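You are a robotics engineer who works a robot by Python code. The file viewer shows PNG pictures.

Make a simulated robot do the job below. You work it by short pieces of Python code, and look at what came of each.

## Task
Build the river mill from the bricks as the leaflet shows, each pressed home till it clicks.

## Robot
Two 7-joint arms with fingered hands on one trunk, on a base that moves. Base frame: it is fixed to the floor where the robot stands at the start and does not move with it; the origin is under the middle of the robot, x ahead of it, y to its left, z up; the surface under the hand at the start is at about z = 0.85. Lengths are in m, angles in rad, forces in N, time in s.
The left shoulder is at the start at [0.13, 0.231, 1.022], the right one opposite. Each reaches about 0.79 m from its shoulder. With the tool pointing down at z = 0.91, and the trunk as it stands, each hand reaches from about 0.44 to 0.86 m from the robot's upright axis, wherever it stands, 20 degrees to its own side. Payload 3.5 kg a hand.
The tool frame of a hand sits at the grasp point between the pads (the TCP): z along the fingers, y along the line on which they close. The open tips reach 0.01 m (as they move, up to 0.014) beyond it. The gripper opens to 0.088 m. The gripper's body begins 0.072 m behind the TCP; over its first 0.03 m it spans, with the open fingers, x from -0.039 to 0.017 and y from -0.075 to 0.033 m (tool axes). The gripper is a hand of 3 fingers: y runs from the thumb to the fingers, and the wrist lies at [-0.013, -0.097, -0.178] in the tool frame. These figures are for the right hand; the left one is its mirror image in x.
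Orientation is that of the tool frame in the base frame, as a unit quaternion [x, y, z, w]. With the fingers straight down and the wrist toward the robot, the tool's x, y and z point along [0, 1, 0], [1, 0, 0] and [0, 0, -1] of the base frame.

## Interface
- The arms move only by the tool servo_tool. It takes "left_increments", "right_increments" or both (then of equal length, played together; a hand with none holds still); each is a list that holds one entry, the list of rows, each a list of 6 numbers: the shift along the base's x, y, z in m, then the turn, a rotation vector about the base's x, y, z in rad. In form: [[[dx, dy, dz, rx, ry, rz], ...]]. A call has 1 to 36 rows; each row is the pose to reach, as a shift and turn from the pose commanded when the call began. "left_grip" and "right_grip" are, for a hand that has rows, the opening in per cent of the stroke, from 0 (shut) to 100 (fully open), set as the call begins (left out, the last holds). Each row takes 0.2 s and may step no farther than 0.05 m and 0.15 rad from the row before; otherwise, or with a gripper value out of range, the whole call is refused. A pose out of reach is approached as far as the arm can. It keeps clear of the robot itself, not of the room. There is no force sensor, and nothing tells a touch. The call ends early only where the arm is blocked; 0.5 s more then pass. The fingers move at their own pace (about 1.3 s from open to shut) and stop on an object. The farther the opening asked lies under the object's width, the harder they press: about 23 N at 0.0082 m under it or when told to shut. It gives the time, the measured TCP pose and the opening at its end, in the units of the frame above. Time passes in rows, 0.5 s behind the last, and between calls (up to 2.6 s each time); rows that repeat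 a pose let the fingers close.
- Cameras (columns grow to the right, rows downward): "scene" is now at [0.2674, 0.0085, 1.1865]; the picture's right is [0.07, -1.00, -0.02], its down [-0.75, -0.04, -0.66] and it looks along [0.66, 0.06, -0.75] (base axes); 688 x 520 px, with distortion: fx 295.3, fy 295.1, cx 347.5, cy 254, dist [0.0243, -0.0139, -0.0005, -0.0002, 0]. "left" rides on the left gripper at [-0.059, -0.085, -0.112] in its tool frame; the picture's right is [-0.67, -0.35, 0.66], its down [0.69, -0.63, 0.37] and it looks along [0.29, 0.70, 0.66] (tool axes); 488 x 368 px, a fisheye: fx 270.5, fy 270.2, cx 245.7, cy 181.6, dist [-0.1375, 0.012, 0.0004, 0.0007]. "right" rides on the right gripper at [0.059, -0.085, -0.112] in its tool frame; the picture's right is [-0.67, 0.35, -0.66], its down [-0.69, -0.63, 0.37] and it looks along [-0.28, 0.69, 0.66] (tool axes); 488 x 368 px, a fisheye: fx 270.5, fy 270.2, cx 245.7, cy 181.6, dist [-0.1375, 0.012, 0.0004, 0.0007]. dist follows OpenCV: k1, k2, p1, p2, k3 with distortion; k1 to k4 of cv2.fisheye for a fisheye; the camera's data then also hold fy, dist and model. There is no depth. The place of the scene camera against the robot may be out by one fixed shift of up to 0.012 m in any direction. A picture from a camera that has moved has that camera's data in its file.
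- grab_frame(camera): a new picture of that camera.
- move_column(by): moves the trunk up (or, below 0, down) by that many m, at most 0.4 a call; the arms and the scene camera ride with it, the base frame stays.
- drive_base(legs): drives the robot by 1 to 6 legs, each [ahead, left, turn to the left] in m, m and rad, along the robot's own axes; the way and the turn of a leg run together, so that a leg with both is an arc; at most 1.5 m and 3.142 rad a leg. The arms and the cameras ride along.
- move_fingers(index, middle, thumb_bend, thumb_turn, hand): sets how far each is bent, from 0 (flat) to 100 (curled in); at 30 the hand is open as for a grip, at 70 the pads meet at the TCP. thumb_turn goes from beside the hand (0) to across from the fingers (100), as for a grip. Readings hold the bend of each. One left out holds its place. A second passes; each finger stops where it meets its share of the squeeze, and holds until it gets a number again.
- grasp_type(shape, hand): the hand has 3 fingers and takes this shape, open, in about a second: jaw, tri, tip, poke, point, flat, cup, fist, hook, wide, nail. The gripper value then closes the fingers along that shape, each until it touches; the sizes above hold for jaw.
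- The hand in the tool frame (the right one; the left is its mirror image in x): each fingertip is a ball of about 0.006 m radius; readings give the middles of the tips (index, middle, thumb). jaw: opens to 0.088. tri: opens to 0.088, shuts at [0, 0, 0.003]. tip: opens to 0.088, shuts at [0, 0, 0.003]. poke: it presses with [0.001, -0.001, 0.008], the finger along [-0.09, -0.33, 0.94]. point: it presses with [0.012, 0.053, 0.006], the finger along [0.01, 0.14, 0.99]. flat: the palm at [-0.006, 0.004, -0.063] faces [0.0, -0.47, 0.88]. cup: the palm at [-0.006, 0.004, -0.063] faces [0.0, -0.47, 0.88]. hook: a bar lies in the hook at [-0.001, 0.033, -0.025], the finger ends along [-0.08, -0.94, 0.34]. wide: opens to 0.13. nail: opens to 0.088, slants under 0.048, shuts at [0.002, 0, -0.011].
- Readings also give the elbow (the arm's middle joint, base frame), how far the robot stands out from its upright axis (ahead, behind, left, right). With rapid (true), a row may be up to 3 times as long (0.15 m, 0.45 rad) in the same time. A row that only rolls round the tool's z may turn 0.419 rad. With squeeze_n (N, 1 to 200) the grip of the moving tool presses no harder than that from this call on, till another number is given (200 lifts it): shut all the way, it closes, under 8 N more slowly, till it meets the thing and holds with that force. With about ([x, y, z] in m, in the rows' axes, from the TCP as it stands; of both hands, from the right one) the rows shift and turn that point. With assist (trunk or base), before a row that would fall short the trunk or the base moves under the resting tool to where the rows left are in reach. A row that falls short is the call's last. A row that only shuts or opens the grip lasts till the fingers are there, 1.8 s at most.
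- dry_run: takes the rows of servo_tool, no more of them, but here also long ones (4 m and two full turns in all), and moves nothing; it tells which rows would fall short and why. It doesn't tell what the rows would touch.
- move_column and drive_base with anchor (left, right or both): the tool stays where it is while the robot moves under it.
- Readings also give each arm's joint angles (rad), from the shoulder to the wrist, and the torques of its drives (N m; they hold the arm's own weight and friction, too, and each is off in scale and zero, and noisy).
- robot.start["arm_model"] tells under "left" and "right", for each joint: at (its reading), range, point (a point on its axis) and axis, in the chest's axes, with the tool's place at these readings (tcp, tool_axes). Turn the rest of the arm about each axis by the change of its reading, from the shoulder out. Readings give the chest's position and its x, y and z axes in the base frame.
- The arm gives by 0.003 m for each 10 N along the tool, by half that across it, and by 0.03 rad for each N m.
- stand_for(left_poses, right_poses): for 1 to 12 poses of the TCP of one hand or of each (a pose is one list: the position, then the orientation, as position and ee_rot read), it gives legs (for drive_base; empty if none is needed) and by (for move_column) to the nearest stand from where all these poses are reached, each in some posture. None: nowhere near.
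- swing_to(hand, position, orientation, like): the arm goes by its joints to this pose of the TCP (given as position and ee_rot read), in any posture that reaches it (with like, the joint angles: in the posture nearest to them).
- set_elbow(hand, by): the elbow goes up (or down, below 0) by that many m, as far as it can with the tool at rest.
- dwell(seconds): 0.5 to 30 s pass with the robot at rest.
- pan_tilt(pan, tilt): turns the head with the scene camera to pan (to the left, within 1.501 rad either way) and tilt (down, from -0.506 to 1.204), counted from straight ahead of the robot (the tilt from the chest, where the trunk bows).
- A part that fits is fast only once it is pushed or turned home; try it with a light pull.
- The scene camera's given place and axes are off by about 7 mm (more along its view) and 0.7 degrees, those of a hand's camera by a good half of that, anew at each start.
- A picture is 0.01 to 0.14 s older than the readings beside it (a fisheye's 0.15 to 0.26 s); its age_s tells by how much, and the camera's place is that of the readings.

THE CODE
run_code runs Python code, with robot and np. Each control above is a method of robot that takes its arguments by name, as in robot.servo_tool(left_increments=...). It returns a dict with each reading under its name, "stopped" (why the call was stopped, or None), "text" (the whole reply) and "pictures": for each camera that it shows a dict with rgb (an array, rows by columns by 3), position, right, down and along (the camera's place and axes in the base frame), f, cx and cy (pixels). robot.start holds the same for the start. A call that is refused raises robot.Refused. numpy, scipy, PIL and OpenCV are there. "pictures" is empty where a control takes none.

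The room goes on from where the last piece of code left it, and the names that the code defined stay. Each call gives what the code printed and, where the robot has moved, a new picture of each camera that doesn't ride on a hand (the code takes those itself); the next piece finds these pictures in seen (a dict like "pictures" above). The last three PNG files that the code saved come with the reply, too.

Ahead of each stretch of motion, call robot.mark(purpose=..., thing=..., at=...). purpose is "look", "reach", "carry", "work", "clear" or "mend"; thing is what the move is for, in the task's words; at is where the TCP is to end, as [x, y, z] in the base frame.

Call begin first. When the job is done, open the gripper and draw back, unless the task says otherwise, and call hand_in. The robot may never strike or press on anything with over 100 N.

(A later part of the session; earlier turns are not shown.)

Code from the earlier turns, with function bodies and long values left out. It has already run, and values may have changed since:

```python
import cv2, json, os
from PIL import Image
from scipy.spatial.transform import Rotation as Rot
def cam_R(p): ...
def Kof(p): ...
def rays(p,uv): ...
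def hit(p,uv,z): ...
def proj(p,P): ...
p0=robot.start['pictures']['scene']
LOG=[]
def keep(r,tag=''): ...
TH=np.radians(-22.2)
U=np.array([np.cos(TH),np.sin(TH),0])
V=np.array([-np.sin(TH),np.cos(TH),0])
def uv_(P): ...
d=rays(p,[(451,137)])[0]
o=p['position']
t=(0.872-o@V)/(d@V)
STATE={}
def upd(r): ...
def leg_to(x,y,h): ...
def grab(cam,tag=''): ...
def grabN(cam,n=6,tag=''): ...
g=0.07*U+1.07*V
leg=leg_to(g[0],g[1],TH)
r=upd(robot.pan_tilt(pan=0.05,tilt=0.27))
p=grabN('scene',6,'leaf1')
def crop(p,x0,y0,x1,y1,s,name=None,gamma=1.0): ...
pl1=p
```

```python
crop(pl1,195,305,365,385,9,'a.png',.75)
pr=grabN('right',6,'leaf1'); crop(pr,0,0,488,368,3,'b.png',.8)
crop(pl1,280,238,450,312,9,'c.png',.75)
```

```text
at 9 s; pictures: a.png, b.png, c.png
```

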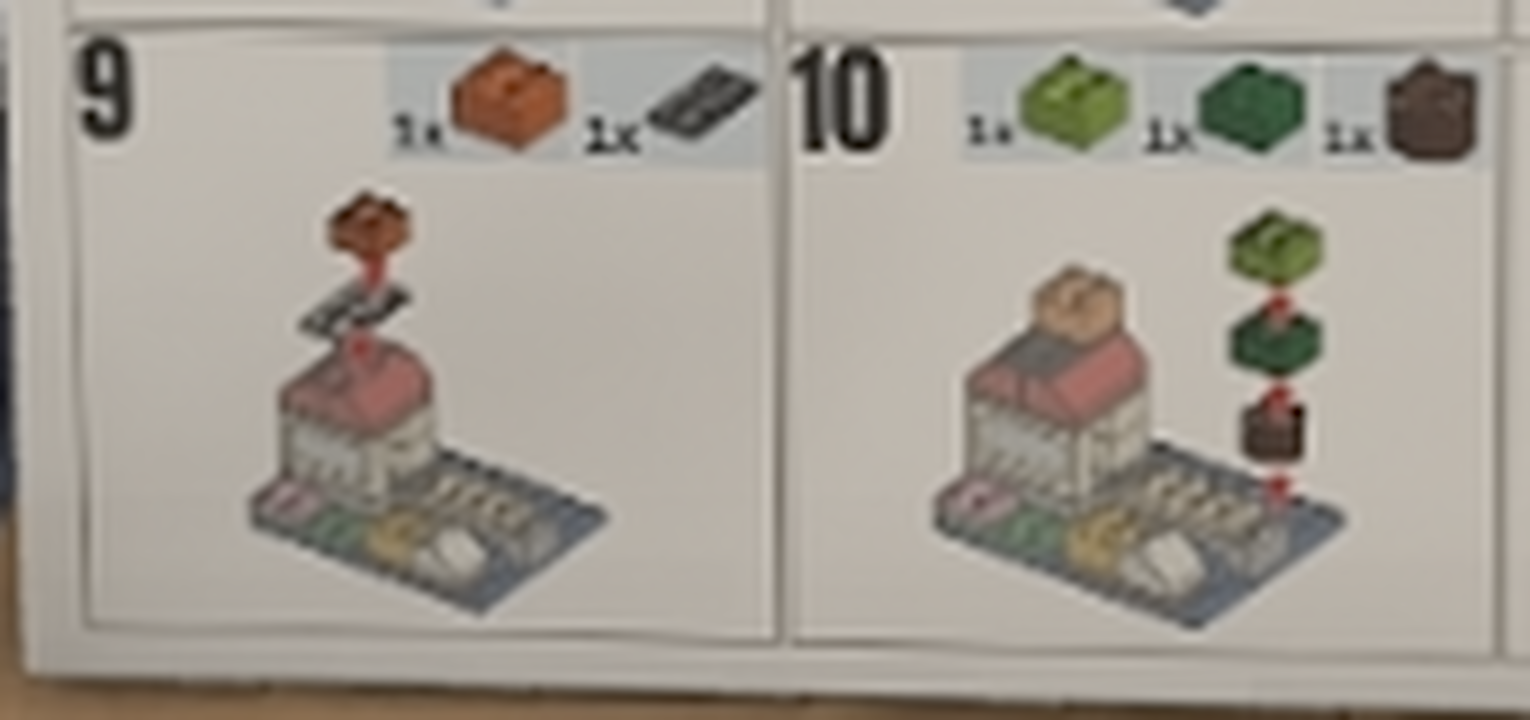

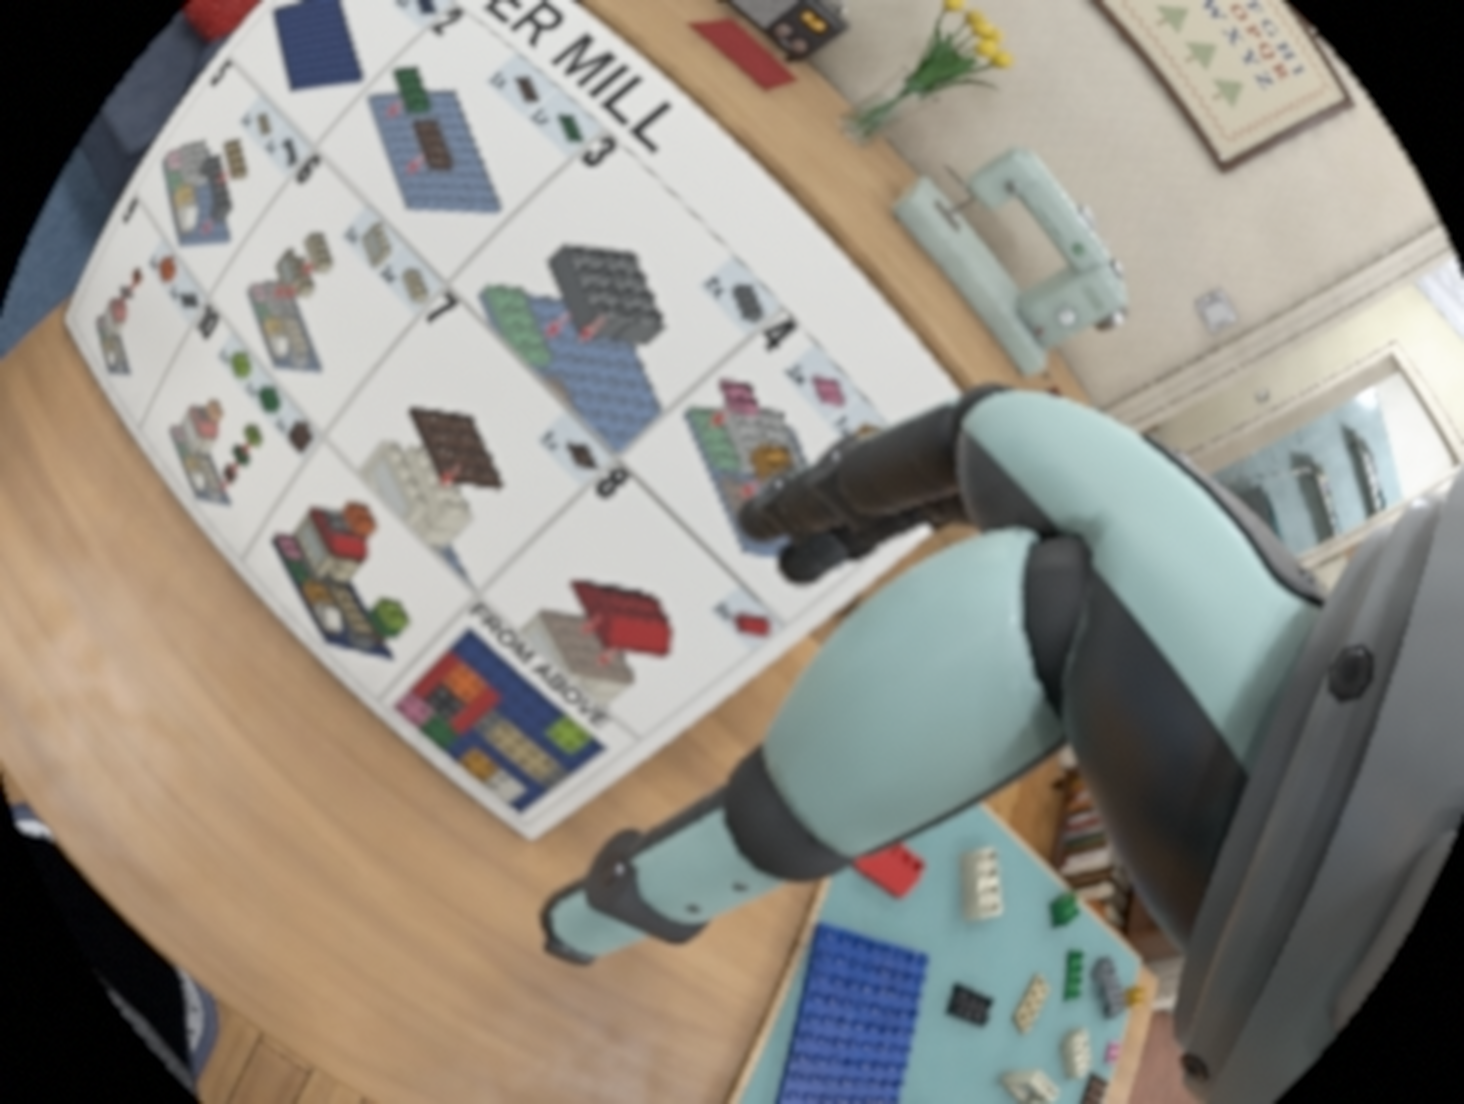

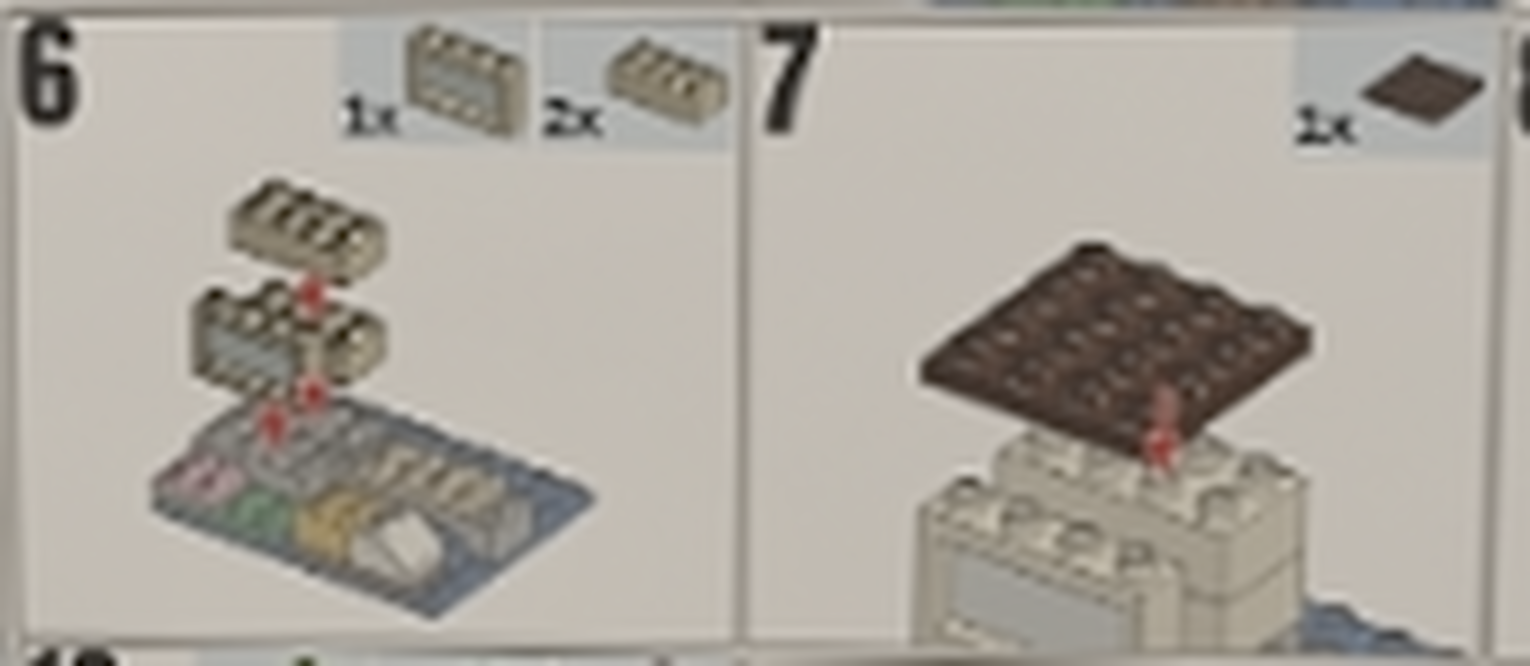

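```python
crop(p0,95,105,325,245,6,'a.png',.8);crop(p0,305,125,540,350,6,'b.png',.8)
print(os.cpu_count())
```

```text
2
at 9 s; pictures: a.png, b.png
```

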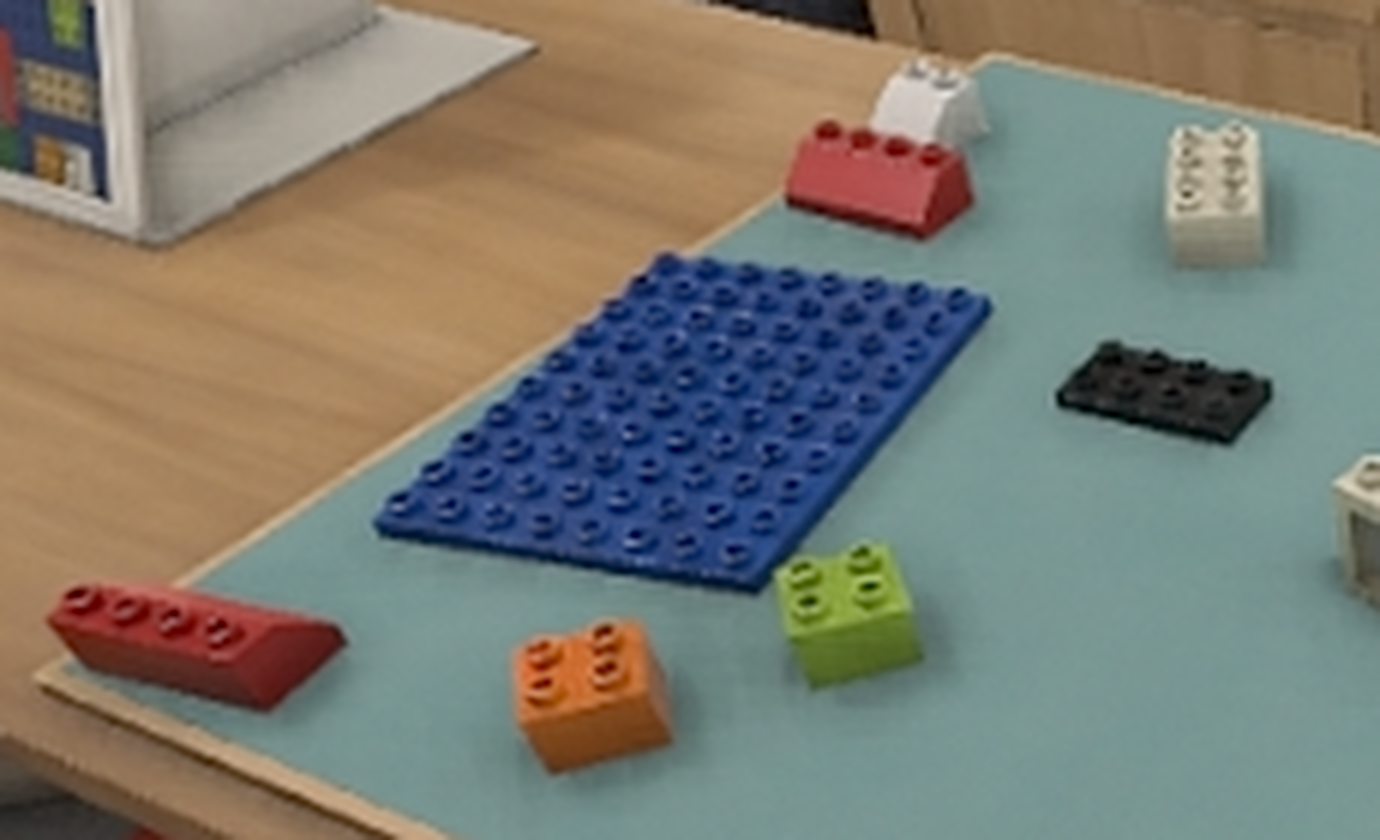

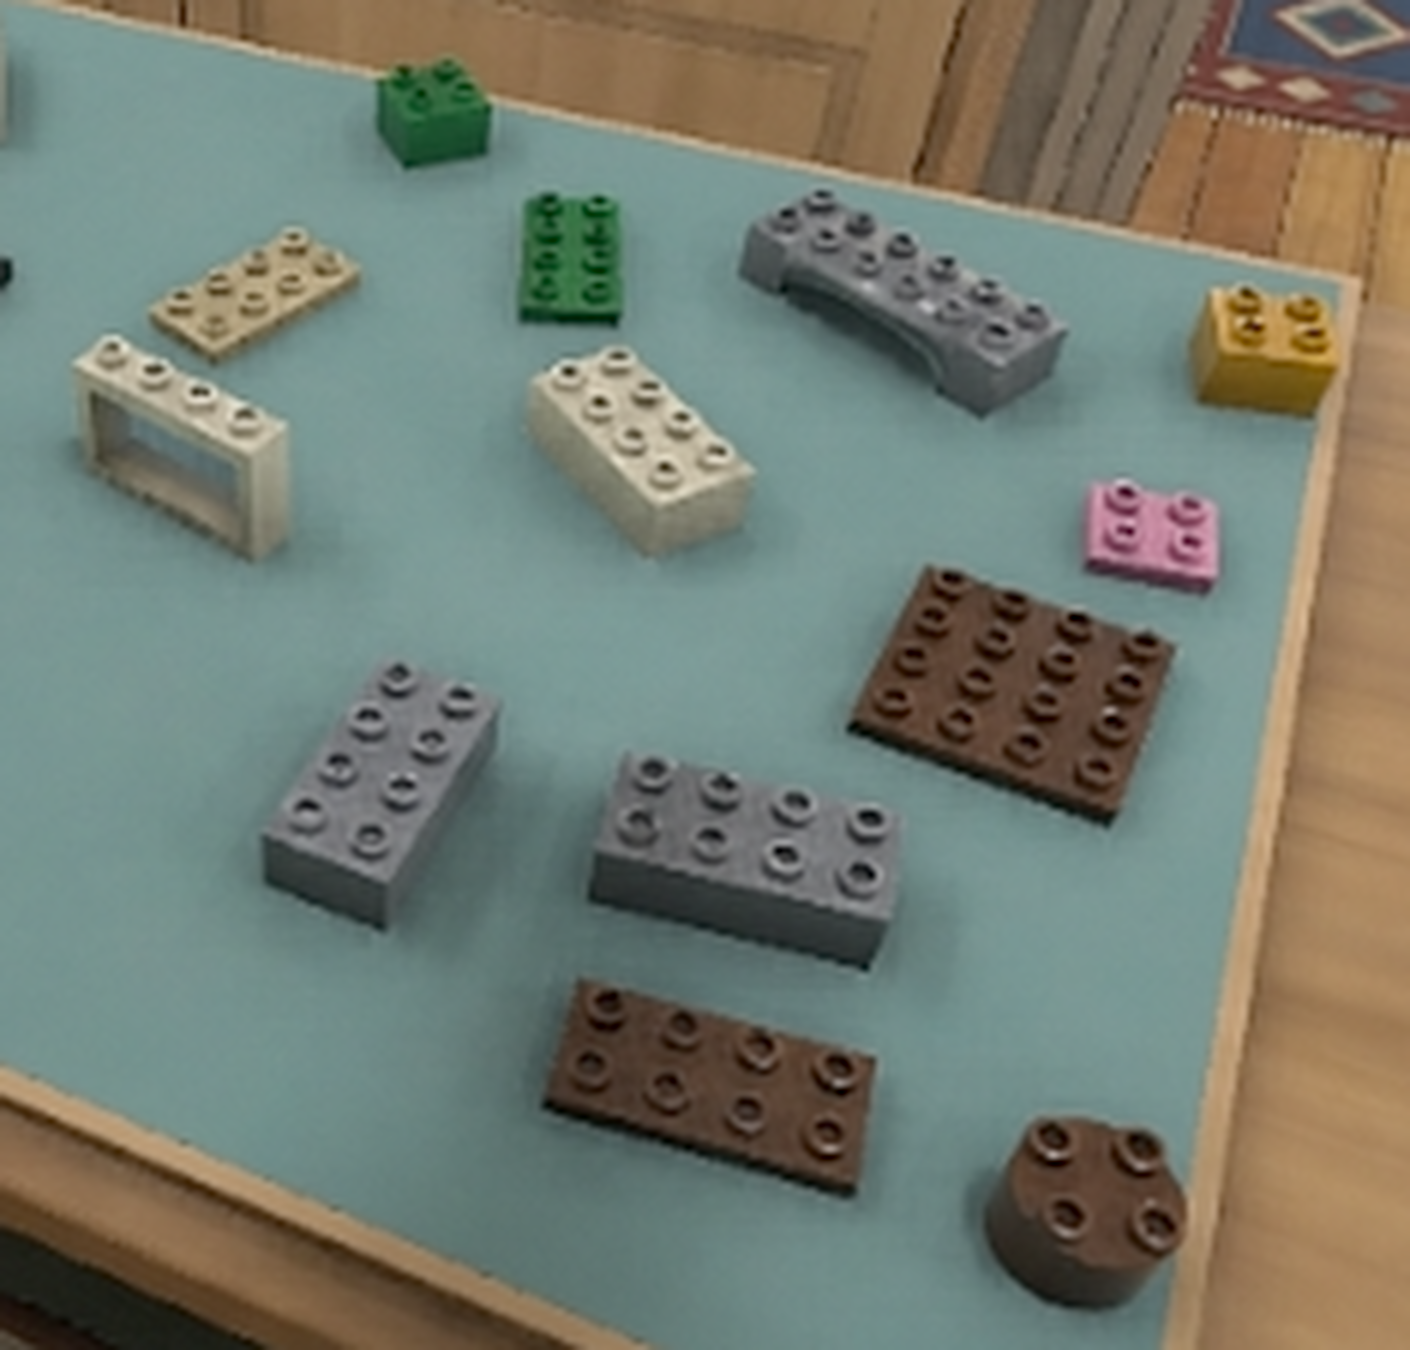

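```python
PITCH=0.016; HB=0.0192; HP=0.0064; HS=0.0036
def A_(x,y): return (95+(x+.5)/6-.5,105+(y+.5)/6-.5)
def B_(x,y): return (305+(x+.5)/6-.5,125+(y+.5)/6-.5)
# name: kind,nx,ny,h, picks [(i,j,pixel)] ; local x along nx, j counted to the left of x
D={
'base':('box',10,8,HP,[(9,7,A_(735,550)),(9,0,A_(398,503)),(0,7,A_(960,297)),(0,0,A_(667,263))]),
'black':('box',4,2,HP,[(0,1,A_(1110,350)),(3,1,A_(1240,382)),(0,0,A_(1083,378)),(3,0,A_(1215,405))]),
'creamA':('box',4,2,HB,[(3,1,A_(1190,135)),(3,0,A_(1235,132)),(0,1,A_(1188,195)),(0,0,A_(1238,193))]),
'redF':('slope',4,2,HB,[(0,1,A_(828,130)),(3,1,A_(930,153))]),
'white':('slope',2,2,HB,[(0,1,A_(917,67)),(1,1,A_(945,76))]),
'redN':('slope',4,2,HB,[(3,1,A_(80,598)),(0,1,A_(220,632))]),
'orange':('box',2,2,HB,[(0,1,A_(541,654)),(1,1,A_(604,636)),(1,0,A_(608,672)),(0,0,A_(541,690))]),
'lime':('box',2,2,HB,[(0,1,A_(803,572)),(1,1,A_(862,555)),(1,0,A_(869,588)),(0,0,A_(808,603))]),
'green22':('box',2,2,HB,[(0,1,B_(402,73)),(1,1,B_(447,67)),(1,0,B_(463,90)),(0,0,B_(420,98))]),
'greenP':('box',4,2,HP,[(3,1,B_(549,203)),(3,0,B_(598,205)),(0,1,B_(545,288)),(0,0,B_(596,292))]),
'tan':('box',4,2,HP,[(0,1,B_(178,303)),(0,0,B_(216,325)),(3,0,B_(328,260)),(3,1,B_(293,238))]),
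'window':('window',4,1,2*HB,[(0,0,B_(111,352)),(3,0,B_(245,418))]),
'creamB':('box',4,2,HB,[(0,0,B_(568,372)),(0,1,B_(617,359)),(3,1,B_(717,454)),(3,0,B_(666,474))]),
'arch':('arch',6,2,HB,[(0,0,B_(787,217)),(0,1,B_(820,198)),(5,1,B_(1033,315)),(5,0,B_(997,333))]),
'yellow':('box',2,2,HB,[(0,1,B_(1243,298)),(1,1,B_(1305,305)),(1,0,B_(1312,335)),(0,0,B_(1248,327))]),
'pink':('box',2,2,HP,[(0,1,B_(1124,494)),(1,1,B_(1189,506)),(1,0,B_(1188,544)),(0,0,B_(1123,532))]),
'brown44':('box',4,4,HP,[(0,3,B_(950,580)),(3,3,B_(1144,643)),(3,0,B_(1094,770)),(0,0,B_(893,700))]),
'greyA':('box',4,2,HB,[(3,1,B_(399,677)),(3,0,B_(460,699)),(0,0,B_(370,838)),(0,1,B_(305,812))]),
'greyB':('box',4,2,HB,[(0,1,B_(652,773)),(3,1,B_(868,821)),(3,0,B_(859,876)),(0,0,B_(636,824))]),
'brownP':('box',4,2,HP,[(0,1,B_(605,1005)),(3,1,B_(836,1070)),(3,0,B_(825,1137)),(0,0,B_(589,1070))]),
'round':('round',2,2,HB,[(0,1,B_(1051,1140)),(1,1,B_(1138,1149)),(1,0,B_(1156,1225)),(0,0,B_(1066,1217))]),
}
ZM=0.853
POSE={}
for n,(k,nx,ny,h,pk) in D.items():
    L=np.array([complex((i-(nx-1)/2)*PITCH,(j-(ny-1)/2)*PITCH) for i,j,_ in pk])
    W=hit(p0,[q for _,_,q in pk],ZM+h+HS); W=W[:,0]+1j*W[:,1]
    a=np.sum((W-W.mean())*np.conj(L-L.mean()))/np.sum(abs(L-L.mean())**2); t=W.mean()-a/abs(a)*L.mean()
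    POSE[n]=np.array([t.real,t.imag,ZM,np.angle(a)])
    print(f"{n:8s} xy {t.real:.3f} {t.imag:.3f} uv",uv_([t.real,t.imag,0])[0,:2],f"yaw {np.degrees(np.angle(a)):.1f} rel table {(np.degrees(np.angle(a)-TH)+180)%360-180:.1f} scale {abs(a):.3f} res {1000*np.abs(W-W.mean()-a*(L-L.mean())).max():.1f}")
```

```text
base     xy 0.763 0.323 uv [0.5841 0.5875] yaw 169.8 rel table -168.0 scale 1.030 res 1.2
black    xy 0.777 0.171 uv [0.6553 0.4519] yaw -108.7 rel table -86.5 scale 1.038 res 1.1
creamA   xy 0.901 0.174 uv [0.7685 0.502 ] yaw 10.4 rel table 32.6 scale 1.006 res 1.2
redF     xy 0.907 0.309 uv [0.7232 0.6286] yaw -111.0 rel table -88.8 scale 1.007 res 0.0
white    xy 0.968 0.307 uv [0.7802 0.65  ] yaw -119.6 rel table -97.4 scale 0.993 res 0.0
redN     xy 0.636 0.421 uv [0.4297 0.63  ] yaw 75.4 rel table 97.6 scale 1.040 res 0.0
orange   xy 0.614 0.295 uv [0.4569 0.5053] yaw -62.8 rel table -40.6 scale 1.015 res 0.6
lime     xy 0.652 0.236 uv [0.5149 0.465 ] yaw -63.7 rel table -41.5 scale 1.003 res 0.9
green22  xy 0.876 -0.004 uv [0.8127 0.3277] yaw -70.7 rel table -48.5 scale 1.089 res 1.0
greenP   xy 0.792 -0.050 uv [0.7526 0.2527] yaw -3.8 rel table 18.4 scale 1.068 res 0.7
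tan      xy 0.769 0.053 uv [0.6917 0.3391] yaw -41.8 rel table -19.6 scale 1.076 res 0.8
window   xy 0.668 0.066 uv [0.5935 0.3136] yaw -125.6 rel table -103.4 scale 1.021 res 0.0
creamB   xy 0.686 -0.063 uv [0.6588 0.2003] yaw -151.2 rel table -129.0 scale 1.062 res 0.7
arch     xy 0.764 -0.150 uv [0.7642 0.1502] yaw -139.9 rel table -117.7 scale 1.033 res 0.7
yellow   xy 0.739 -0.253 uv [0.7794 0.0453] yaw -100.9 rel table -78.7 scale 1.020 res 0.7
pink     xy 0.660 -0.203 uv [0.6877 0.0618] yaw -105.3 rel table -83.1 scale 1.042 res 0.2
brown44  xy 0.599 -0.154 uv [0.6128 0.084 ] yaw -116.4 rel table -94.2 scale 1.037 res 0.7
greyA    xy 0.551 0.006 uv [0.508  0.2136] yaw -24.7 rel table -2.5 scale 1.031 res 0.1
greyB    xy 0.534 -0.078 uv [0.5238 0.1298] yaw -104.8 rel table -82.6 scale 1.025 res 0.3
brownP   xy 0.476 -0.065 uv [0.4653 0.1195] yaw -106.0 rel table -83.8 scale 1.027 res 0.5
round    xy 0.447 -0.134 uv [0.464  0.0449] yaw -93.0 rel table -70.8 scale 1.019 res 0.2
at 9 s; pictures: none, as the robot has not moved
```

```python
AM=robot.start['arm_model']
from scipy.optimize import least_squares
def rotm(ax,a):
    x,y,z=ax; K=np.array([[0,-z,y],[z,0,-x],[-y,x,0]]); return np.eye(3)+np.sin(a)*K+(1-np.cos(a))*K@K
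def fk(hand,q,jac=False):
    m=AM[hand]; R=np.eye(3); t=np.zeros(3); P=[];Ax=[]
    for i in range(7):
        ax=np.array(m['axis'][i]); ax/=np.linalg.norm(ax); pt=np.array(m['point'][i])
        P.append(R@pt+t); Ax.append(R@ax)
        Ri=rotm(ax,q[i]-m['at'][i]); ti=pt-Ri@pt
        t=R@ti+t; R=R@Ri
    p=R@np.array(m['tcp'])+t; Rt=R@np.array(m['tool_axes']).T
    if jac:
        P=np.array(P);Ax=np.array(Ax)
        return p,Rt,np.vstack([np.cross(Ax,p-P).T,Ax.T]),P
    return p,Rt
def Rtool(psi):
    y=np.array([np.cos(psi),np.sin(psi),0]); z=np.array([0,0,-1.]); return np.stack([np.cross(y,z),y,z],1)
def Rz(a): return np.array([[np.cos(a),-np.sin(a),0],[np.sin(a),np.cos(a),0],[0,0,1.]])
CH_P=np.array(robot.start['chest position']); CH_R=np.array(robot.start['chest axes']).T
def ik(hand,p,R,q0=None,it=60):
    m=AM[hand]; rg=np.array(m['range']); q=np.array(m['at'] if q0 is None else q0,float); mid=rg.mean(1); hw=(rg[:,1]-rg[:,0])/2
    for k in range(it):
        pp,RR,J,P=fk(hand,q,True); e=np.r_[p-pp,0.3*Rot.from_matrix(R@RR.T).as_rotvec()]; J=J*np.r_[1,1,1,.3,.3,.3][:,None]
        Jp=J.T@np.linalg.inv(J@J.T+2e-4*np.eye(6)); n=(q-mid)/hw
        dq=Jp@e+((np.eye(7)-Jp@J)@(-0.3*n**7) if k<it-12 else 0)
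        dq*=min(1,0.25/np.abs(dq).max()); q=np.clip(q+dq,rg[:,0]+.01,rg[:,1]-.01)
    return q,np.linalg.norm(e),np.minimum(q-rg[:,0],rg[:,1]-q).min(),P[3]
def ik_robot(hand,x,y,z,psi,q0=None):
    q,e,mg,el=ik(hand,CH_R.T@(np.array([x,y,z])-CH_P),CH_R.T@Rtool(psi),q0)
    return q,e,mg,CH_R@el+CH_P
import time;t0=time.time()
for (x,y) in [(0.5,0.2),(0.5,0.1),(0.5,0),(0.42,-0.3),(0.6,-0.15),(0.7,-0.2),(0.72,-0.38)]:
    out=[]
    for d in range(-90,181,30):
        q,e,mg,el=ik_robot('right',x,y,0.87,np.radians(d))
        out.append(f"{d}:{'ok' if e<1e-3 else '--'} m{mg:.2f} e{q[3]:.1f} z{el[2]:.2f}")
    print((x,y),' | '.join(out))
print(time.time()-t0)
```

```text
(0.5, 0.2) -90:-- m0.01 e0.0 z1.06 | -60:-- m0.01 e0.2 z1.05 | -30:ok m0.30 e1.0 z1.12 | 0:ok m0.51 e1.3 z1.14 | 30:ok m0.58 e1.5 z1.14 | 60:ok m0.30 e1.5 z1.13 | 90:-- m0.01 e1.2 z1.05 | 120:-- m0.01 e0.3 z1.03 | 150:-- m0.01 e0.2 z1.02 | 180:-- m0.01 e0.0 z1.05
(0.5, 0.1) -90:ok m0.36 e0.9 z1.11 | -60:ok m0.49 e1.2 z1.14 | -30:ok m0.50 e1.5 z1.16 | 0:ok m0.54 e1.8 z1.17 | 30:ok m0.62 e1.9 z1.16 | 60:ok m0.37 e1.8 z1.15 | 90:-- m0.01 e1.6 z1.06 | 120:-- m0.01 e1.0 z1.02 | 150:-- m0.01 e0.3 z1.02 | 180:ok m0.47 e0.6 z1.06
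(0.5, 0) -90:ok m0.53 e1.4 z1.16 | -60:ok m0.52 e1.7 z1.17 | -30:ok m0.52 e1.9 z1.18 | 0:ok m0.45 e2.1 z1.17 | 30:ok m0.40 e2.1 z1.15 | 60:ok m0.23 e2.0 z1.15 | 90:-- m0.01 e1.8 z1.04 | 120:-- m0.01 e1.3 z1.01 | 150:ok m0.92 e1.3 z1.03 | 180:ok m0.67 e1.1 z1.08
(0.42, -0.3) -90:ok m0.16 e2.3 z1.16 | -60:-- m0.01 e2.5 z1.14 | -30:-- m0.01 e2.5 z1.10 | 0:-- m0.01 e2.5 z1.13 | 30:-- m0.01 e2.5 z1.14 | 60:-- m0.01 e2.2 z1.10 | 90:-- m0.01 e1.9 z1.06 | 120:-- m0.01 e1.7 z1.02 | 150:ok m0.64 e1.9 z1.06 | 180:ok m0.52 e1.9 z1.09
(0.6, -0.15) -90:ok m0.55 e1.4 z1.15 | -60:ok m0.60 e1.7 z1.16 | -30:ok m0.57 e1.9 z1.15 | 0:ok m0.57 e1.9 z1.13 | 30:ok m0.32 e1.9 z1.13 | 60:-- m0.01 e1.7 z1.05 | 90:-- m0.01 e1.2 z1.01 | 120:-- m0.01 e0.4 z1.02 | 150:ok m0.57 e0.8 z1.06 | 180:ok m0.26 e0.7 z1.08
(0.7, -0.2) -90:ok m0.52 e0.7 z1.08 | -60:ok m0.60 e1.2 z1.12 | -30:ok m0.67 e1.4 z1.12 | 0:ok m0.59 e1.5 z1.11 | 30:-- m0.01 e1.4 z1.09 | 60:-- m0.01 e0.8 z1.03 | 90:-- m0.01 e0.2 z1.02 | 120:-- m0.32 e0.4 z1.04 | 150:-- m0.20 e0.2 z1.02 | 180:-- m0.02 e0.1 z1.05
(0.72, -0.38) -90:ok m0.56 e0.6 z1.07 | -60:ok m0.64 e1.1 z1.10 | -30:ok m0.66 e1.2 z1.10 | 0:-- m0.01 e1.2 z1.09 | 30:-- m0.01 e0.8 z1.03 | 60:-- m0.01 e0.2 z1.02 | 90:-- m0.01 e0.2 z1.01 | 120:-- m0.26 e0.3 z1.04 | 150:-- m0.01 e0.0 z1.04 | 180:-- m0.18 e0.2 z1.02
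4.061947584152222
at 9 s; pictures: none, as the robot has not moved
```

```python
def plate_pt(X,Y,z=0,pose=None):
    ps=POSE['base'] if pose is None else pose
    return np.array([ps[0],ps[1],ps[2]+HP+z])+Rz(ps[3])@np.array([(X-5)*PITCH,(Y-4)*PITCH,0])
T=lambda d: np.radians(d)+TH
# name, hand, pick psi (table), place X,Y,z, psi
PL=[('greenP','right',-71.6,2,1,0,-78),('brownP','right',6.2,7,1,0,-78),('greyA','right',-2.5,2,3,0,12),('greyB','right',-82.6,2,5,0,12),('pink','right',6.9,1,1,.006,12),
('yellow','right',-78.7,6,1,.006,-78),('white','left',82.6,8,1,.006,102),('arch','right',-27.7,7,4,0,-78),('tan','right',-19.6,7,4,.02,12),('window','right',-13.4,2,2.5,.04,-78),('creamB','right',-39,2,5,.02,-78),('creamA','left',32.6,2,5,.04,12),
('brown44','right',-4.2,2,4,.058,12),('redF','left',91.2,3,4,.064,102),('redN','left',97.6,1,4,.064,102),('black','left',3.5,2,4,.083,12),('orange','left',49.4,2,5,.09,12),('round','right',-70.8,8,7,0,12),('green22','right',-48.5,8,7,.02,12),('lime','left',48.5,8,7,.04,12)]
def ev(u,v,hd,show=False):
    b=u*U+v*V; h=T(hd); bad=[]
    for n,hand,pp,X,Y,z,pl in PL:
        for tag,P,psi in(('pick',POSE[n][:3]+[0,0,.012],T(pp)),('place',plate_pt(X,Y,z+.012),T(pl))):
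            L=Rz(-h)@(P-b); q,e,mg,el=ik_robot(hand,*L,psi-h)
            if show: print(n,hand,tag,L,round(np.degrees(psi-h)),'ok' if e<1e-3 else f'FAIL {e:.3f}',f'm{mg:.2f} elbow {q[3]:.2f}')
            if e>1e-3 or mg<0.12 or q[3]<0.55: bad.append(f'{n}/{tag}')
    return bad
for u in (0.06,0.10):
  for v in (0.40,0.46,0.52):
    for hd in (0,12):
        print(u,v,hd,ev(u,v,hd))
```

```text
0.06 0.4 0 ['greenP/place', 'brownP/pick', 'brownP/place', 'greyA/pick', 'yellow/place', 'white/place', 'arch/place', 'window/place', 'creamB/place', 'redF/pick', 'redF/place', 'redN/pick', 'redN/place', 'orange/pick', 'round/pick', 'green22/pick', 'lime/pick']
0.06 0.4 12 ['greenP/place', 'brownP/pick', 'brownP/place', 'greyA/pick', 'greyB/pick', 'yellow/place', 'white/pick', 'white/place', 'window/place', 'creamB/place', 'redF/pick', 'redF/place', 'redN/pick', 'redN/place', 'orange/pick', 'round/pick']
0.06 0.46 0 ['greenP/place', 'brownP/pick', 'brownP/place', 'greyA/pick', 'pink/pick', 'yellow/place', 'white/place', 'window/place', 'creamB/place', 'redF/pick', 'redF/place', 'redN/pick', 'redN/place', 'orange/pick', 'round/pick', 'lime/pick']
0.06 0.46 12 ['greenP/place', 'brownP/pick', 'greyA/pick', 'greyB/pick', 'pink/pick', 'white/pick', 'white/place', 'window/pick', 'creamA/pick', 'redF/pick', 'redF/place', 'redN/pick', 'redN/place', 'orange/pick', 'round/pick']
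0.06 0.52 0 ['greenP/place', 'brownP/pick', 'greyA/pick', 'pink/pick', 'white/pick', 'white/place', 'window/place', 'redF/pick', 'redF/place', 'redN/pick', 'redN/place', 'orange/pick', 'lime/pick']
0.06 0.52 12 ['brownP/pick', 'greyA/pick', 'pink/pick', 'white/pick', 'white/place', 'window/pick', 'creamA/pick', 'redF/pick', 'redF/place', 'redN/pick', 'redN/place', 'orange/pick', 'round/pick']
0.1 0.4 0 ['greenP/place', 'brownP/pick', 'brownP/place', 'greyA/pick', 'yellow/place', 'white/place', 'arch/place', 'window/place', 'creamB/place', 'redF/pick', 'redF/place', 'redN/pick', 'redN/place', 'orange/pick', 'round/pick', 'lime/pick', 'lime/place']
0.1 0.4 12 ['greenP/place', 'brownP/pick', 'greyA/pick', 'greyB/pick', 'white/pick', 'white/place', 'window/pick', 'window/place', 'redF/pick', 'redF/place', 'redN/pick', 'redN/place', 'orange/pick', 'round/pick', 'lime/pick']
0.1 0.46 0 ['greenP/place', 'brownP/pick', 'greyA/pick', 'pink/pick', 'white/place', 'window/place', 'creamB/place', 'redF/pick', 'redF/place', 'redN/pick', 'redN/place', 'orange/pick', 'round/pick', 'lime/pick']
0.1 0.46 12 ['brownP/pick', 'greyA/pick', 'greyB/pick', 'pink/pick', 'white/pick', 'white/place', 'window/pick', 'redF/pick', 'redF/place', 'redN/pick', 'redN/place', 'orange/pick', 'round/pick', 'lime/pick']
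0.1 0.52 0 ['brownP/pick', 'greyA/pick', 'pink/pick', 'white/place', 'window/pick', 'redF/pick', 'redF/place', 'redN/pick', 'redN/place', 'orange/pick', 'round/pick', 'lime/pick']
0.1 0.52 12 ['brownP/pick', 'greyA/pick', 'greyB/pick', 'pink/pick', 'white/pick', 'white/place', 'window/pick', 'creamA/pick', 'redF/pick', 'redF/place', 'redN/pick', 'redN/place', 'orange/pick', 'round/pick', 'round/place', 'green22/place', 'lime/pick']
at 9 s; pictures: none, as the robot has not moved
```

```python
ev(0.03,0.5,8,True)
for d in (-100,-90,-75,-60,-30,0,30,50):
    print('psi',d,' columns y=-0.5..0.3')
    for x in (0.75,0.7,0.65,0.6,0.55,0.5,0.45,0.4):
        s=''
        for y in np.arange(-.5,.31,.05):
            q,e,mg,el=ik_robot('right',x,y,0.87,np.radians(d)); s+=('#' if mg>.12 and q[3]>.5 else '+') if e<1e-3 else '.'
        print('  ',x,s)
```

```text
greenP right pick [ 0.6811 -0.3455  0.865 ] -80 ok m0.56 elbow 1.18
greenP right place [0.6054 0.0607 0.8714] -86 FAIL 0.007 m0.15 elbow 0.19
brownP right pick [ 0.3781 -0.4374  0.865 ] -2 ok m0.04 elbow 2.42
brownP right place [0.5256 0.0551 0.8714] -86 ok m0.53 elbow 1.05
greyA right pick [ 0.4335 -0.3501  0.865 ] -10 FAIL 0.004 m0.01 elbow 2.50
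greyA right place [0.6076 0.0288 0.8714] 4 ok m0.66 elbow 1.60
greyB right pick [ 0.4374 -0.4354  0.865 ] -91 ok m0.21 elbow 2.22
greyB right place [ 0.6099 -0.0031  0.8714] 4 ok m0.68 elbow 1.67
pink right pick [ 0.5903 -0.5254  0.865 ] -1 FAIL 0.094 m0.01 elbow 1.48
pink right place [0.6213 0.0619 0.8774] 4 ok m0.66 elbow 1.43
yellow right pick [ 0.6788 -0.5546  0.865 ] -87 ok m0.61 elbow 0.64
yellow right place [0.5415 0.0563 0.8774] -86 ok m0.49 elbow 0.95
white left pick [0.7638 0.0442 0.865 ] 75 FAIL 0.056 m0.39 elbow 0.43
white left place [0.5096 0.054  0.8774] 94 FAIL 0.075 m0.01 elbow 1.50
arch right pick [ 0.6783 -0.4486  0.865 ] -36 ok m0.69 elbow 1.37
arch right place [0.5289 0.0073 0.8714] -86 ok m0.54 elbow 1.28
tan right pick [ 0.6329 -0.2514  0.865 ] -28 ok m0.53 elbow 1.80
tan right place [0.5289 0.0073 0.8914] 4 ok m0.56 elbow 1.95
window right pick [ 0.5321 -0.263   0.865 ] -21 ok m0.27 elbow 2.25
window right place [0.6071 0.0368 0.9114] -86 ok m0.33 elbow 0.37
creamB right pick [ 0.5809 -0.3843  0.865 ] -47 ok m0.41 elbow 1.91
creamB right place [ 0.6099 -0.0031  0.8914] -86 ok m0.52 elbow 0.79
creamA left pick [ 0.7316 -0.1008  0.865 ] 25 FAIL 0.028 m0.38 elbow 0.41
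creamA left place [ 0.6099 -0.0031  0.9114] 4 ok m0.91 elbow 1.60
brown44 right pick [ 0.5192 -0.493   0.865 ] -12 ok m0.27 elbow 1.91
brown44 right place [0.6087 0.0129 0.9294] 4 ok m0.61 elbow 1.60
redF left pick [0.7044 0.0308 0.865 ] 83 FAIL 0.032 m0.14 elbow 0.29
redF left place [0.5928 0.0117 0.9354] 94 FAIL 0.239 m0.01 elbow 0.04
redN left pick [0.4139 0.0731 0.865 ] 90 FAIL 0.048 m0.01 elbow 1.95
redN left place [0.6247 0.014  0.9354] 94 FAIL 0.109 m0.01 elbow 0.04
black left pick [ 0.6125 -0.1346  0.865 ] -5 ok m0.66 elbow 1.19
black left place [0.6087 0.0129 0.9544] 4 ok m0.84 elbow 1.61
orange left pick [ 0.4234 -0.0541  0.865 ] 41 ok m0.07 elbow 1.84
orange left place [ 0.6099 -0.0031  0.9614] 4 ok m0.82 elbow 1.55
round right pick [ 0.3664 -0.5111  0.865 ] -79 ok m0.16 elbow 2.35
round right place [ 0.5163 -0.0417  0.8714] 4 ok m0.39 elbow 2.12
green22 right pick [ 0.7511 -0.2796  0.865 ] -56 ok m0.63 elbow 0.87
green22 right place [ 0.5163 -0.0417  0.8914] 4 ok m0.40 elbow 2.11
lime left pick [ 0.4753 -0.1022  0.865 ] 40 ok m0.17 elbow 1.50
lime left place [ 0.5163 -0.0417  0.9114] 4 ok m0.65 elbow 1.86
psi -100  columns y=-0.5..0.3
   0.75 .................
   0.7 .+####+..........
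   0.65 #########........
   0.6 ###########......
   0.55 ############.....
   0.5 #############....
   0.45 ##############...
   0.4 ##############...
psi -90  columns y=-0.5..0.3
   0.75 .................
   0.7 #######+.........
   0.65 ##########.......
   0.6 ###########......
   0.55 ############+....
   0.5 #############....
   0.45 ##############...
   0.4 ##+++#########...
psi -75  columns y=-0.5..0.3
   0.75 ..+##+...........
   0.7 #########........
   0.65 ###########......
   0.6 ############.....
   0.55 #############....
   0.5 ##############...
   0.45 ##############...
   0.4 ##+..++#######+..
psi -60  columns y=-0.5..0.3
   0.75 +#######.........
   0.7 ##########.......
   0.65 ###########+.....
   0.6 #############....
   0.55 #############+...
   0.5 ##############...
   0.45 ###+++########+..
   0.4 #+.....+#######..
psi -30  columns y=-0.5..0.3
   0.75 +#########.......
   0.7 ############.....
   0.65 #############....
   0.6 ##############...
   0.55 ###############..
   0.5 ###############..
   0.45 ##++..++#######+.
   0.4 #+......+#######.
psi 0  columns y=-0.5..0.3
   0.75 ....#######+.....
   0.7 ...##########....
   0.65 ..############...
   0.6 ..#############..
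   0.55 .+##############.
   0.5 .+##############.
   0.45 .+#++...+#######+
   0.4 .++......+#######
psi 30  columns y=-0.5..0.3
   0.75 .................
   0.7 ........++##+....
   0.65 .......########..
   0.6 ......##########.
   0.55 .....+###########
   0.5 .....############
   0.45 .....++++########
   0.4 ..........+######
psi 50  columns y=-0.5..0.3
   0.75 .................
   0.7 .................
   0.65 .................
   0.6 ..........++#++..
   0.55 ........+#######.
   0.5 .......+#########
   0.45 .......+#########
   0.4 .........++######
at 9 s; pictures: none, as the robot has not moved
```

```python
from scipy.interpolate import RegularGridInterpolator as RGI
xs=np.arange(0.35,0.81,0.05); ys=np.arange(-0.6,0.36,0.05); ps_=np.arange(-120,61,15)
t0=time.time()
SC=np.zeros((len(xs),len(ys),len(ps_)))
for i,x in enumerate(xs):
    for j,y in enumerate(ys):
        if np.hypot(x-.13,y+.23)>0.76: SC[i,j,:]=-.3; continue
        for k,d in enumerate(ps_):
            q,e,mg,el=ik('right',CH_R.T@(np.array([x,y,0.88])-CH_P),CH_R.T@Rtool(np.radians(d)),None,26)
            SC[i,j,k]=min(mg,0.5*(q[3]-0.35),0.4) if e<2e-3 else -min(.3,e*5)
print(time.time()-t0)
SCI=RGI((xs,ys,ps_),SC,bounds_error=False,fill_value=-.3)
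```

```text
50.75786209106445
at 9 s; pictures: none, as the robot has not moved
```

```python
# target: centre X,Y, bottom z over base top, yaw of local x relative to plate X, allowed closing axes in the plate frame
TGT={'greenP':(2,1,0,0,'XY'),'brownP':(7,1,0,0,'XY'),'greyA':(2,3,0,0,'X'),'greyB':(2,5,0,0,'X'),'pink':(1,1,HP,0,'X'),'yellow':(6,1,HP,0,'Y'),'white':(8,1,HP,90,'Y'),
'arch':(7,4,0,0,'Y'),'tan':(7,4,HB,0,'XY'),'creamB':(2,5,HB,0,'XY'),'creamA':(2,5,2*HB,0,'XY'),'window':(2,2.5,HB,0,'XY'),'brown44':(2,4,3*HB,0,'XY'),
'redF':(3,4,3*HB+HP,90,'Y'),'redN':(1,4,3*HB+HP,-90,'Y'),'black':(2,4,4*HB+HP,90,'XY'),'orange':(2,5,4*HB+2*HP,0,'XY'),'round':(8,7,0,0,'X'),'green22':(8,7,HB,0,'XY'),'lime':(8,7,2*HB,0,'XY')}
wrap=lambda a:(a+np.pi)%(2*np.pi)-np.pi
def options(n):
    k,nx,ny,h,_=D[n]; X,Y,z,yw,ax=TGT[n]
    sym=[0] if k=='slope' else ([0,90,180,270] if nx==ny else [0,180])
    for s in sym:
        for g in (0,90,180,270):
            rel=(yw+s+g)%360
            if ('X' if rel%180==0 else 'Y') in ax:
                yield wrap(POSE[n][3]+np.radians(g)),wrap(POSE['base'][3]+np.radians(rel)),(nx if g%180==0 else ny)*16
def sc(hand,P,psi,b,h):
    L=Rz(-h)@(P-b); s=1 if hand=='right' else -1
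    return [L[0],s*L[1],s*np.degrees(wrap(psi-h))]
def ev2(u,v,hd,show=False):
    b=u*U+v*V; h=T(hd); out=[]
    for n in TGT:
        o=[(hand,a,c,w) for hand in('right','left') for a,c,w in options(n)]
        s1=SCI([sc(hand,POSE[n][:3],a,b,h) for hand,a,c,w in o]); s2=SCI([sc(hand,plate_pt(*TGT[n][:2]),c,b,h) for hand,a,c,w in o])
        s=np.minimum(s1,s2); out.append(s.max())
        if show: print(n,[f"{o[i][0][0]} w{o[i][3]} {np.degrees(wrap(o[i][1]-TH)):.0f}>{np.degrees(wrap(o[i][2]-TH)):.0f} ({s1[i]:.2f},{s2[i]:.2f})" for i in np.argsort(-s)[:3] if s[i]>-.1 or i==s.argmax()])
    return np.array(out)
res=[]
for u in np.arange(-0.02,0.11,0.02):
  for v in np.arange(0.3,0.66,0.03):
    for hd in range(-16,21,4):
        s=ev2(u,v,hd); res.append((np.minimum(s,0.2).sum()+2*s.min(),u,v,hd,s.min(),[n for n,x in zip(TGT,s) if x<0.1]))
res.sort(reverse=True)
for x in res[:10]: print(np.round(x[:5],2),x[5])
ev2(*res[0][1:4],True);
```

```text
[3.18 0.06 0.48 0.   0.01] ['greenP', 'brownP', 'yellow', 'white', 'creamB', 'round']
[ 3.14  0.06  0.51  0.   -0.05] ['greenP', 'brownP', 'white']
[ 3.05  0.06  0.54 -4.   -0.05] ['greenP', 'greyA', 'yellow', 'white']
[ 3.04  0.06  0.57 -4.   -0.07] ['yellow', 'white']
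[ 3.02  0.06  0.54  0.   -0.04] ['greenP', 'greyA', 'yellow', 'white']
[ 3.    0.06  0.57  0.   -0.1 ] ['greyA', 'yellow', 'white', 'redF']
[ 2.95  0.06  0.48  4.   -0.04] ['greenP', 'brownP', 'white', 'round']
[ 2.94  0.06  0.51 -4.   -0.1 ] ['greenP', 'yellow', 'creamB']
[ 2.93  0.06  0.6  -4.   -0.11] ['yellow', 'white', 'redF']
[ 2.9   0.08  0.48  4.   -0.12] ['brownP', 'white', 'round']
greenP ['r w64 18>12 (0.03,0.39)']
brownP ['r w64 -84>12 (0.07,0.40)', 'r w32 6>-78 (-0.09,0.17)']
greyA ['l w64 -3>12 (0.29,0.39)', 'r w64 -3>12 (-0.08,0.40)']
greyB ['r w64 -83>12 (0.27,0.40)']
pink ['r w32 -83>12 (0.40,0.38)']
yellow ['r w32 -79>-78 (0.16,0.10)']
white ['l w32 83>102 (0.06,0.40)']
arch ['r w32 -28>-78 (0.40,0.34)']
tan ['r w64 -20>12 (0.40,0.40)', 'l w64 -20>12 (0.34,0.25)', 'r w32 -110>-78 (0.24,0.34)']
creamB ['r w32 -39>-78 (0.40,0.01)']
creamA ['l w64 33>12 (0.27,0.40)', 'r w64 33>12 (-0.02,0.40)', 'r w32 -57>-78 (-0.09,0.01)']
window ['r w64 -103>12 (0.40,0.40)', 'l w16 -13>102 (0.40,0.40)']
brown44 ['r w64 -94>12 (0.40,0.40)', 'r w64 -4>12 (0.29,0.40)', 'r w64 -94>-78 (0.40,-0.04)']
redF ['l w64 91>102 (0.26,0.40)']
redN ['l w64 98>102 (0.25,0.39)']
black ['r w32 4>12 (0.40,0.40)', 'l w32 4>12 (0.40,0.40)', 'l w64 94>102 (0.08,0.39)']
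orange ['r w32 -41>12 (0.39,0.40)', 'l w32 49>12 (0.35,0.40)', 'l w32 49>102 (0.35,0.39)']
round ['r w32 -71>12 (0.08,0.40)']
green22 ['r w32 -48>-78 (0.19,0.40)', 'r w32 -48>12 (0.19,0.40)']
lime ['l w32 49>102 (0.40,0.40)', 'r w32 -41>-78 (0.39,0.40)', 'r w32 -41>12 (0.39,0.40)']
at 9 s; pictures: none, as the robot has not moved
```

```python
g=0.06*U+0.49*V
leg=leg_to(g[0],g[1],T(1.0)); print(leg)
robot.mark(purpose="reach", thing="bricks on the mat", at=[float(x) for x in (g+0.445*U-0.114*V+[0,0,1.128])])
r=upd(robot.drive_base(legs=[leg])); print(r['stopped'],r['robot x, y, heading'],uv_(r['robot x, y, heading'][:2]+[0]))
r=upd(robot.pan_tilt(pan=-0.15,tilt=0.55)); print(r['text'])
ps1=grabN('scene',8,'work0'); pr1=grabN('right',6,'work0'); pl1_=grabN('left',6,'work0')
crop(ps1,0,0,688,520,2,'a.png',.85);crop(pr1,0,0,488,368,2,'b.png',.85);crop(pl1_,0,0,488,368,2,'c.png',.85);
```

```text
[-0.025387799484391897, -0.5734018097072618, 0.023990198577202193]
None [0.2453, 0.439, -0.376] [[0.0612 0.4991 0.    ]]
t: 13.5
left_position: [0.8159, 0.5105, 1.1789]
left_ee_rot: [0.826, 0.564, -0.001, 0.0]
left_finger_gap: 0.0877
left_shape: jaw
left_bend: [30.0, 30.0, 30.0, 97.0]
left_fingertips: [[-0.0055, 0.0492, 0.0026], [0.0089, 0.0498, 0.0027], [-0.0002, -0.0503, 0.001]]
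left_joint angles: [2.3, 1.47, -0.967, 1.665, 2.532, -2.36, 1.635]
left_joint torques: [8.14, -1.21, 4.04, -1.67, -0.2, 0.08, 0.02]
left_elbow: [0.6686, 0.7599, 1.1636]
right_position: [0.6168, 0.171, 1.1263]
right_ee_rot: [0.826, 0.563, -0.001, -0.001]
right_finger_gap: 0.0876
right_shape: jaw
right_bend: [30.0, 30.0, 30.0, 97.0]
right_fingertips: [[0.0048, 0.05, 0.0012], [-0.0089, 0.0493, 0.0028], [-0.0003, -0.0504, 0.0009]]
right_joint angles: [2.55, 1.234, -1.225, 1.991, -2.107, 2.147, -2.541]
right_joint torques: [9.66, 0.17, 5.25, -3.26, -0.37, -0.18, 0.0]
right_elbow: [0.3816, -0.0391, 1.2134]
trunk travel left (down, up): [-0.1, 0.355]
robot x, y, heading: [0.2453, 0.4392, -0.376]
stands out: [0.567, 0.241, 0.526, 0.458]
chest position: [0.313, 0.412, 1.0092]
chest axes: [[0.8792, -0.3462, -0.3275], [0.3662, 0.9305, -0.0005], [0.3049, -0.1195, 0.9449]]
head pan, tilt: [-0.148, 0.552]
at 14 s; pictures: scene, a.png, b.png, c.png
```

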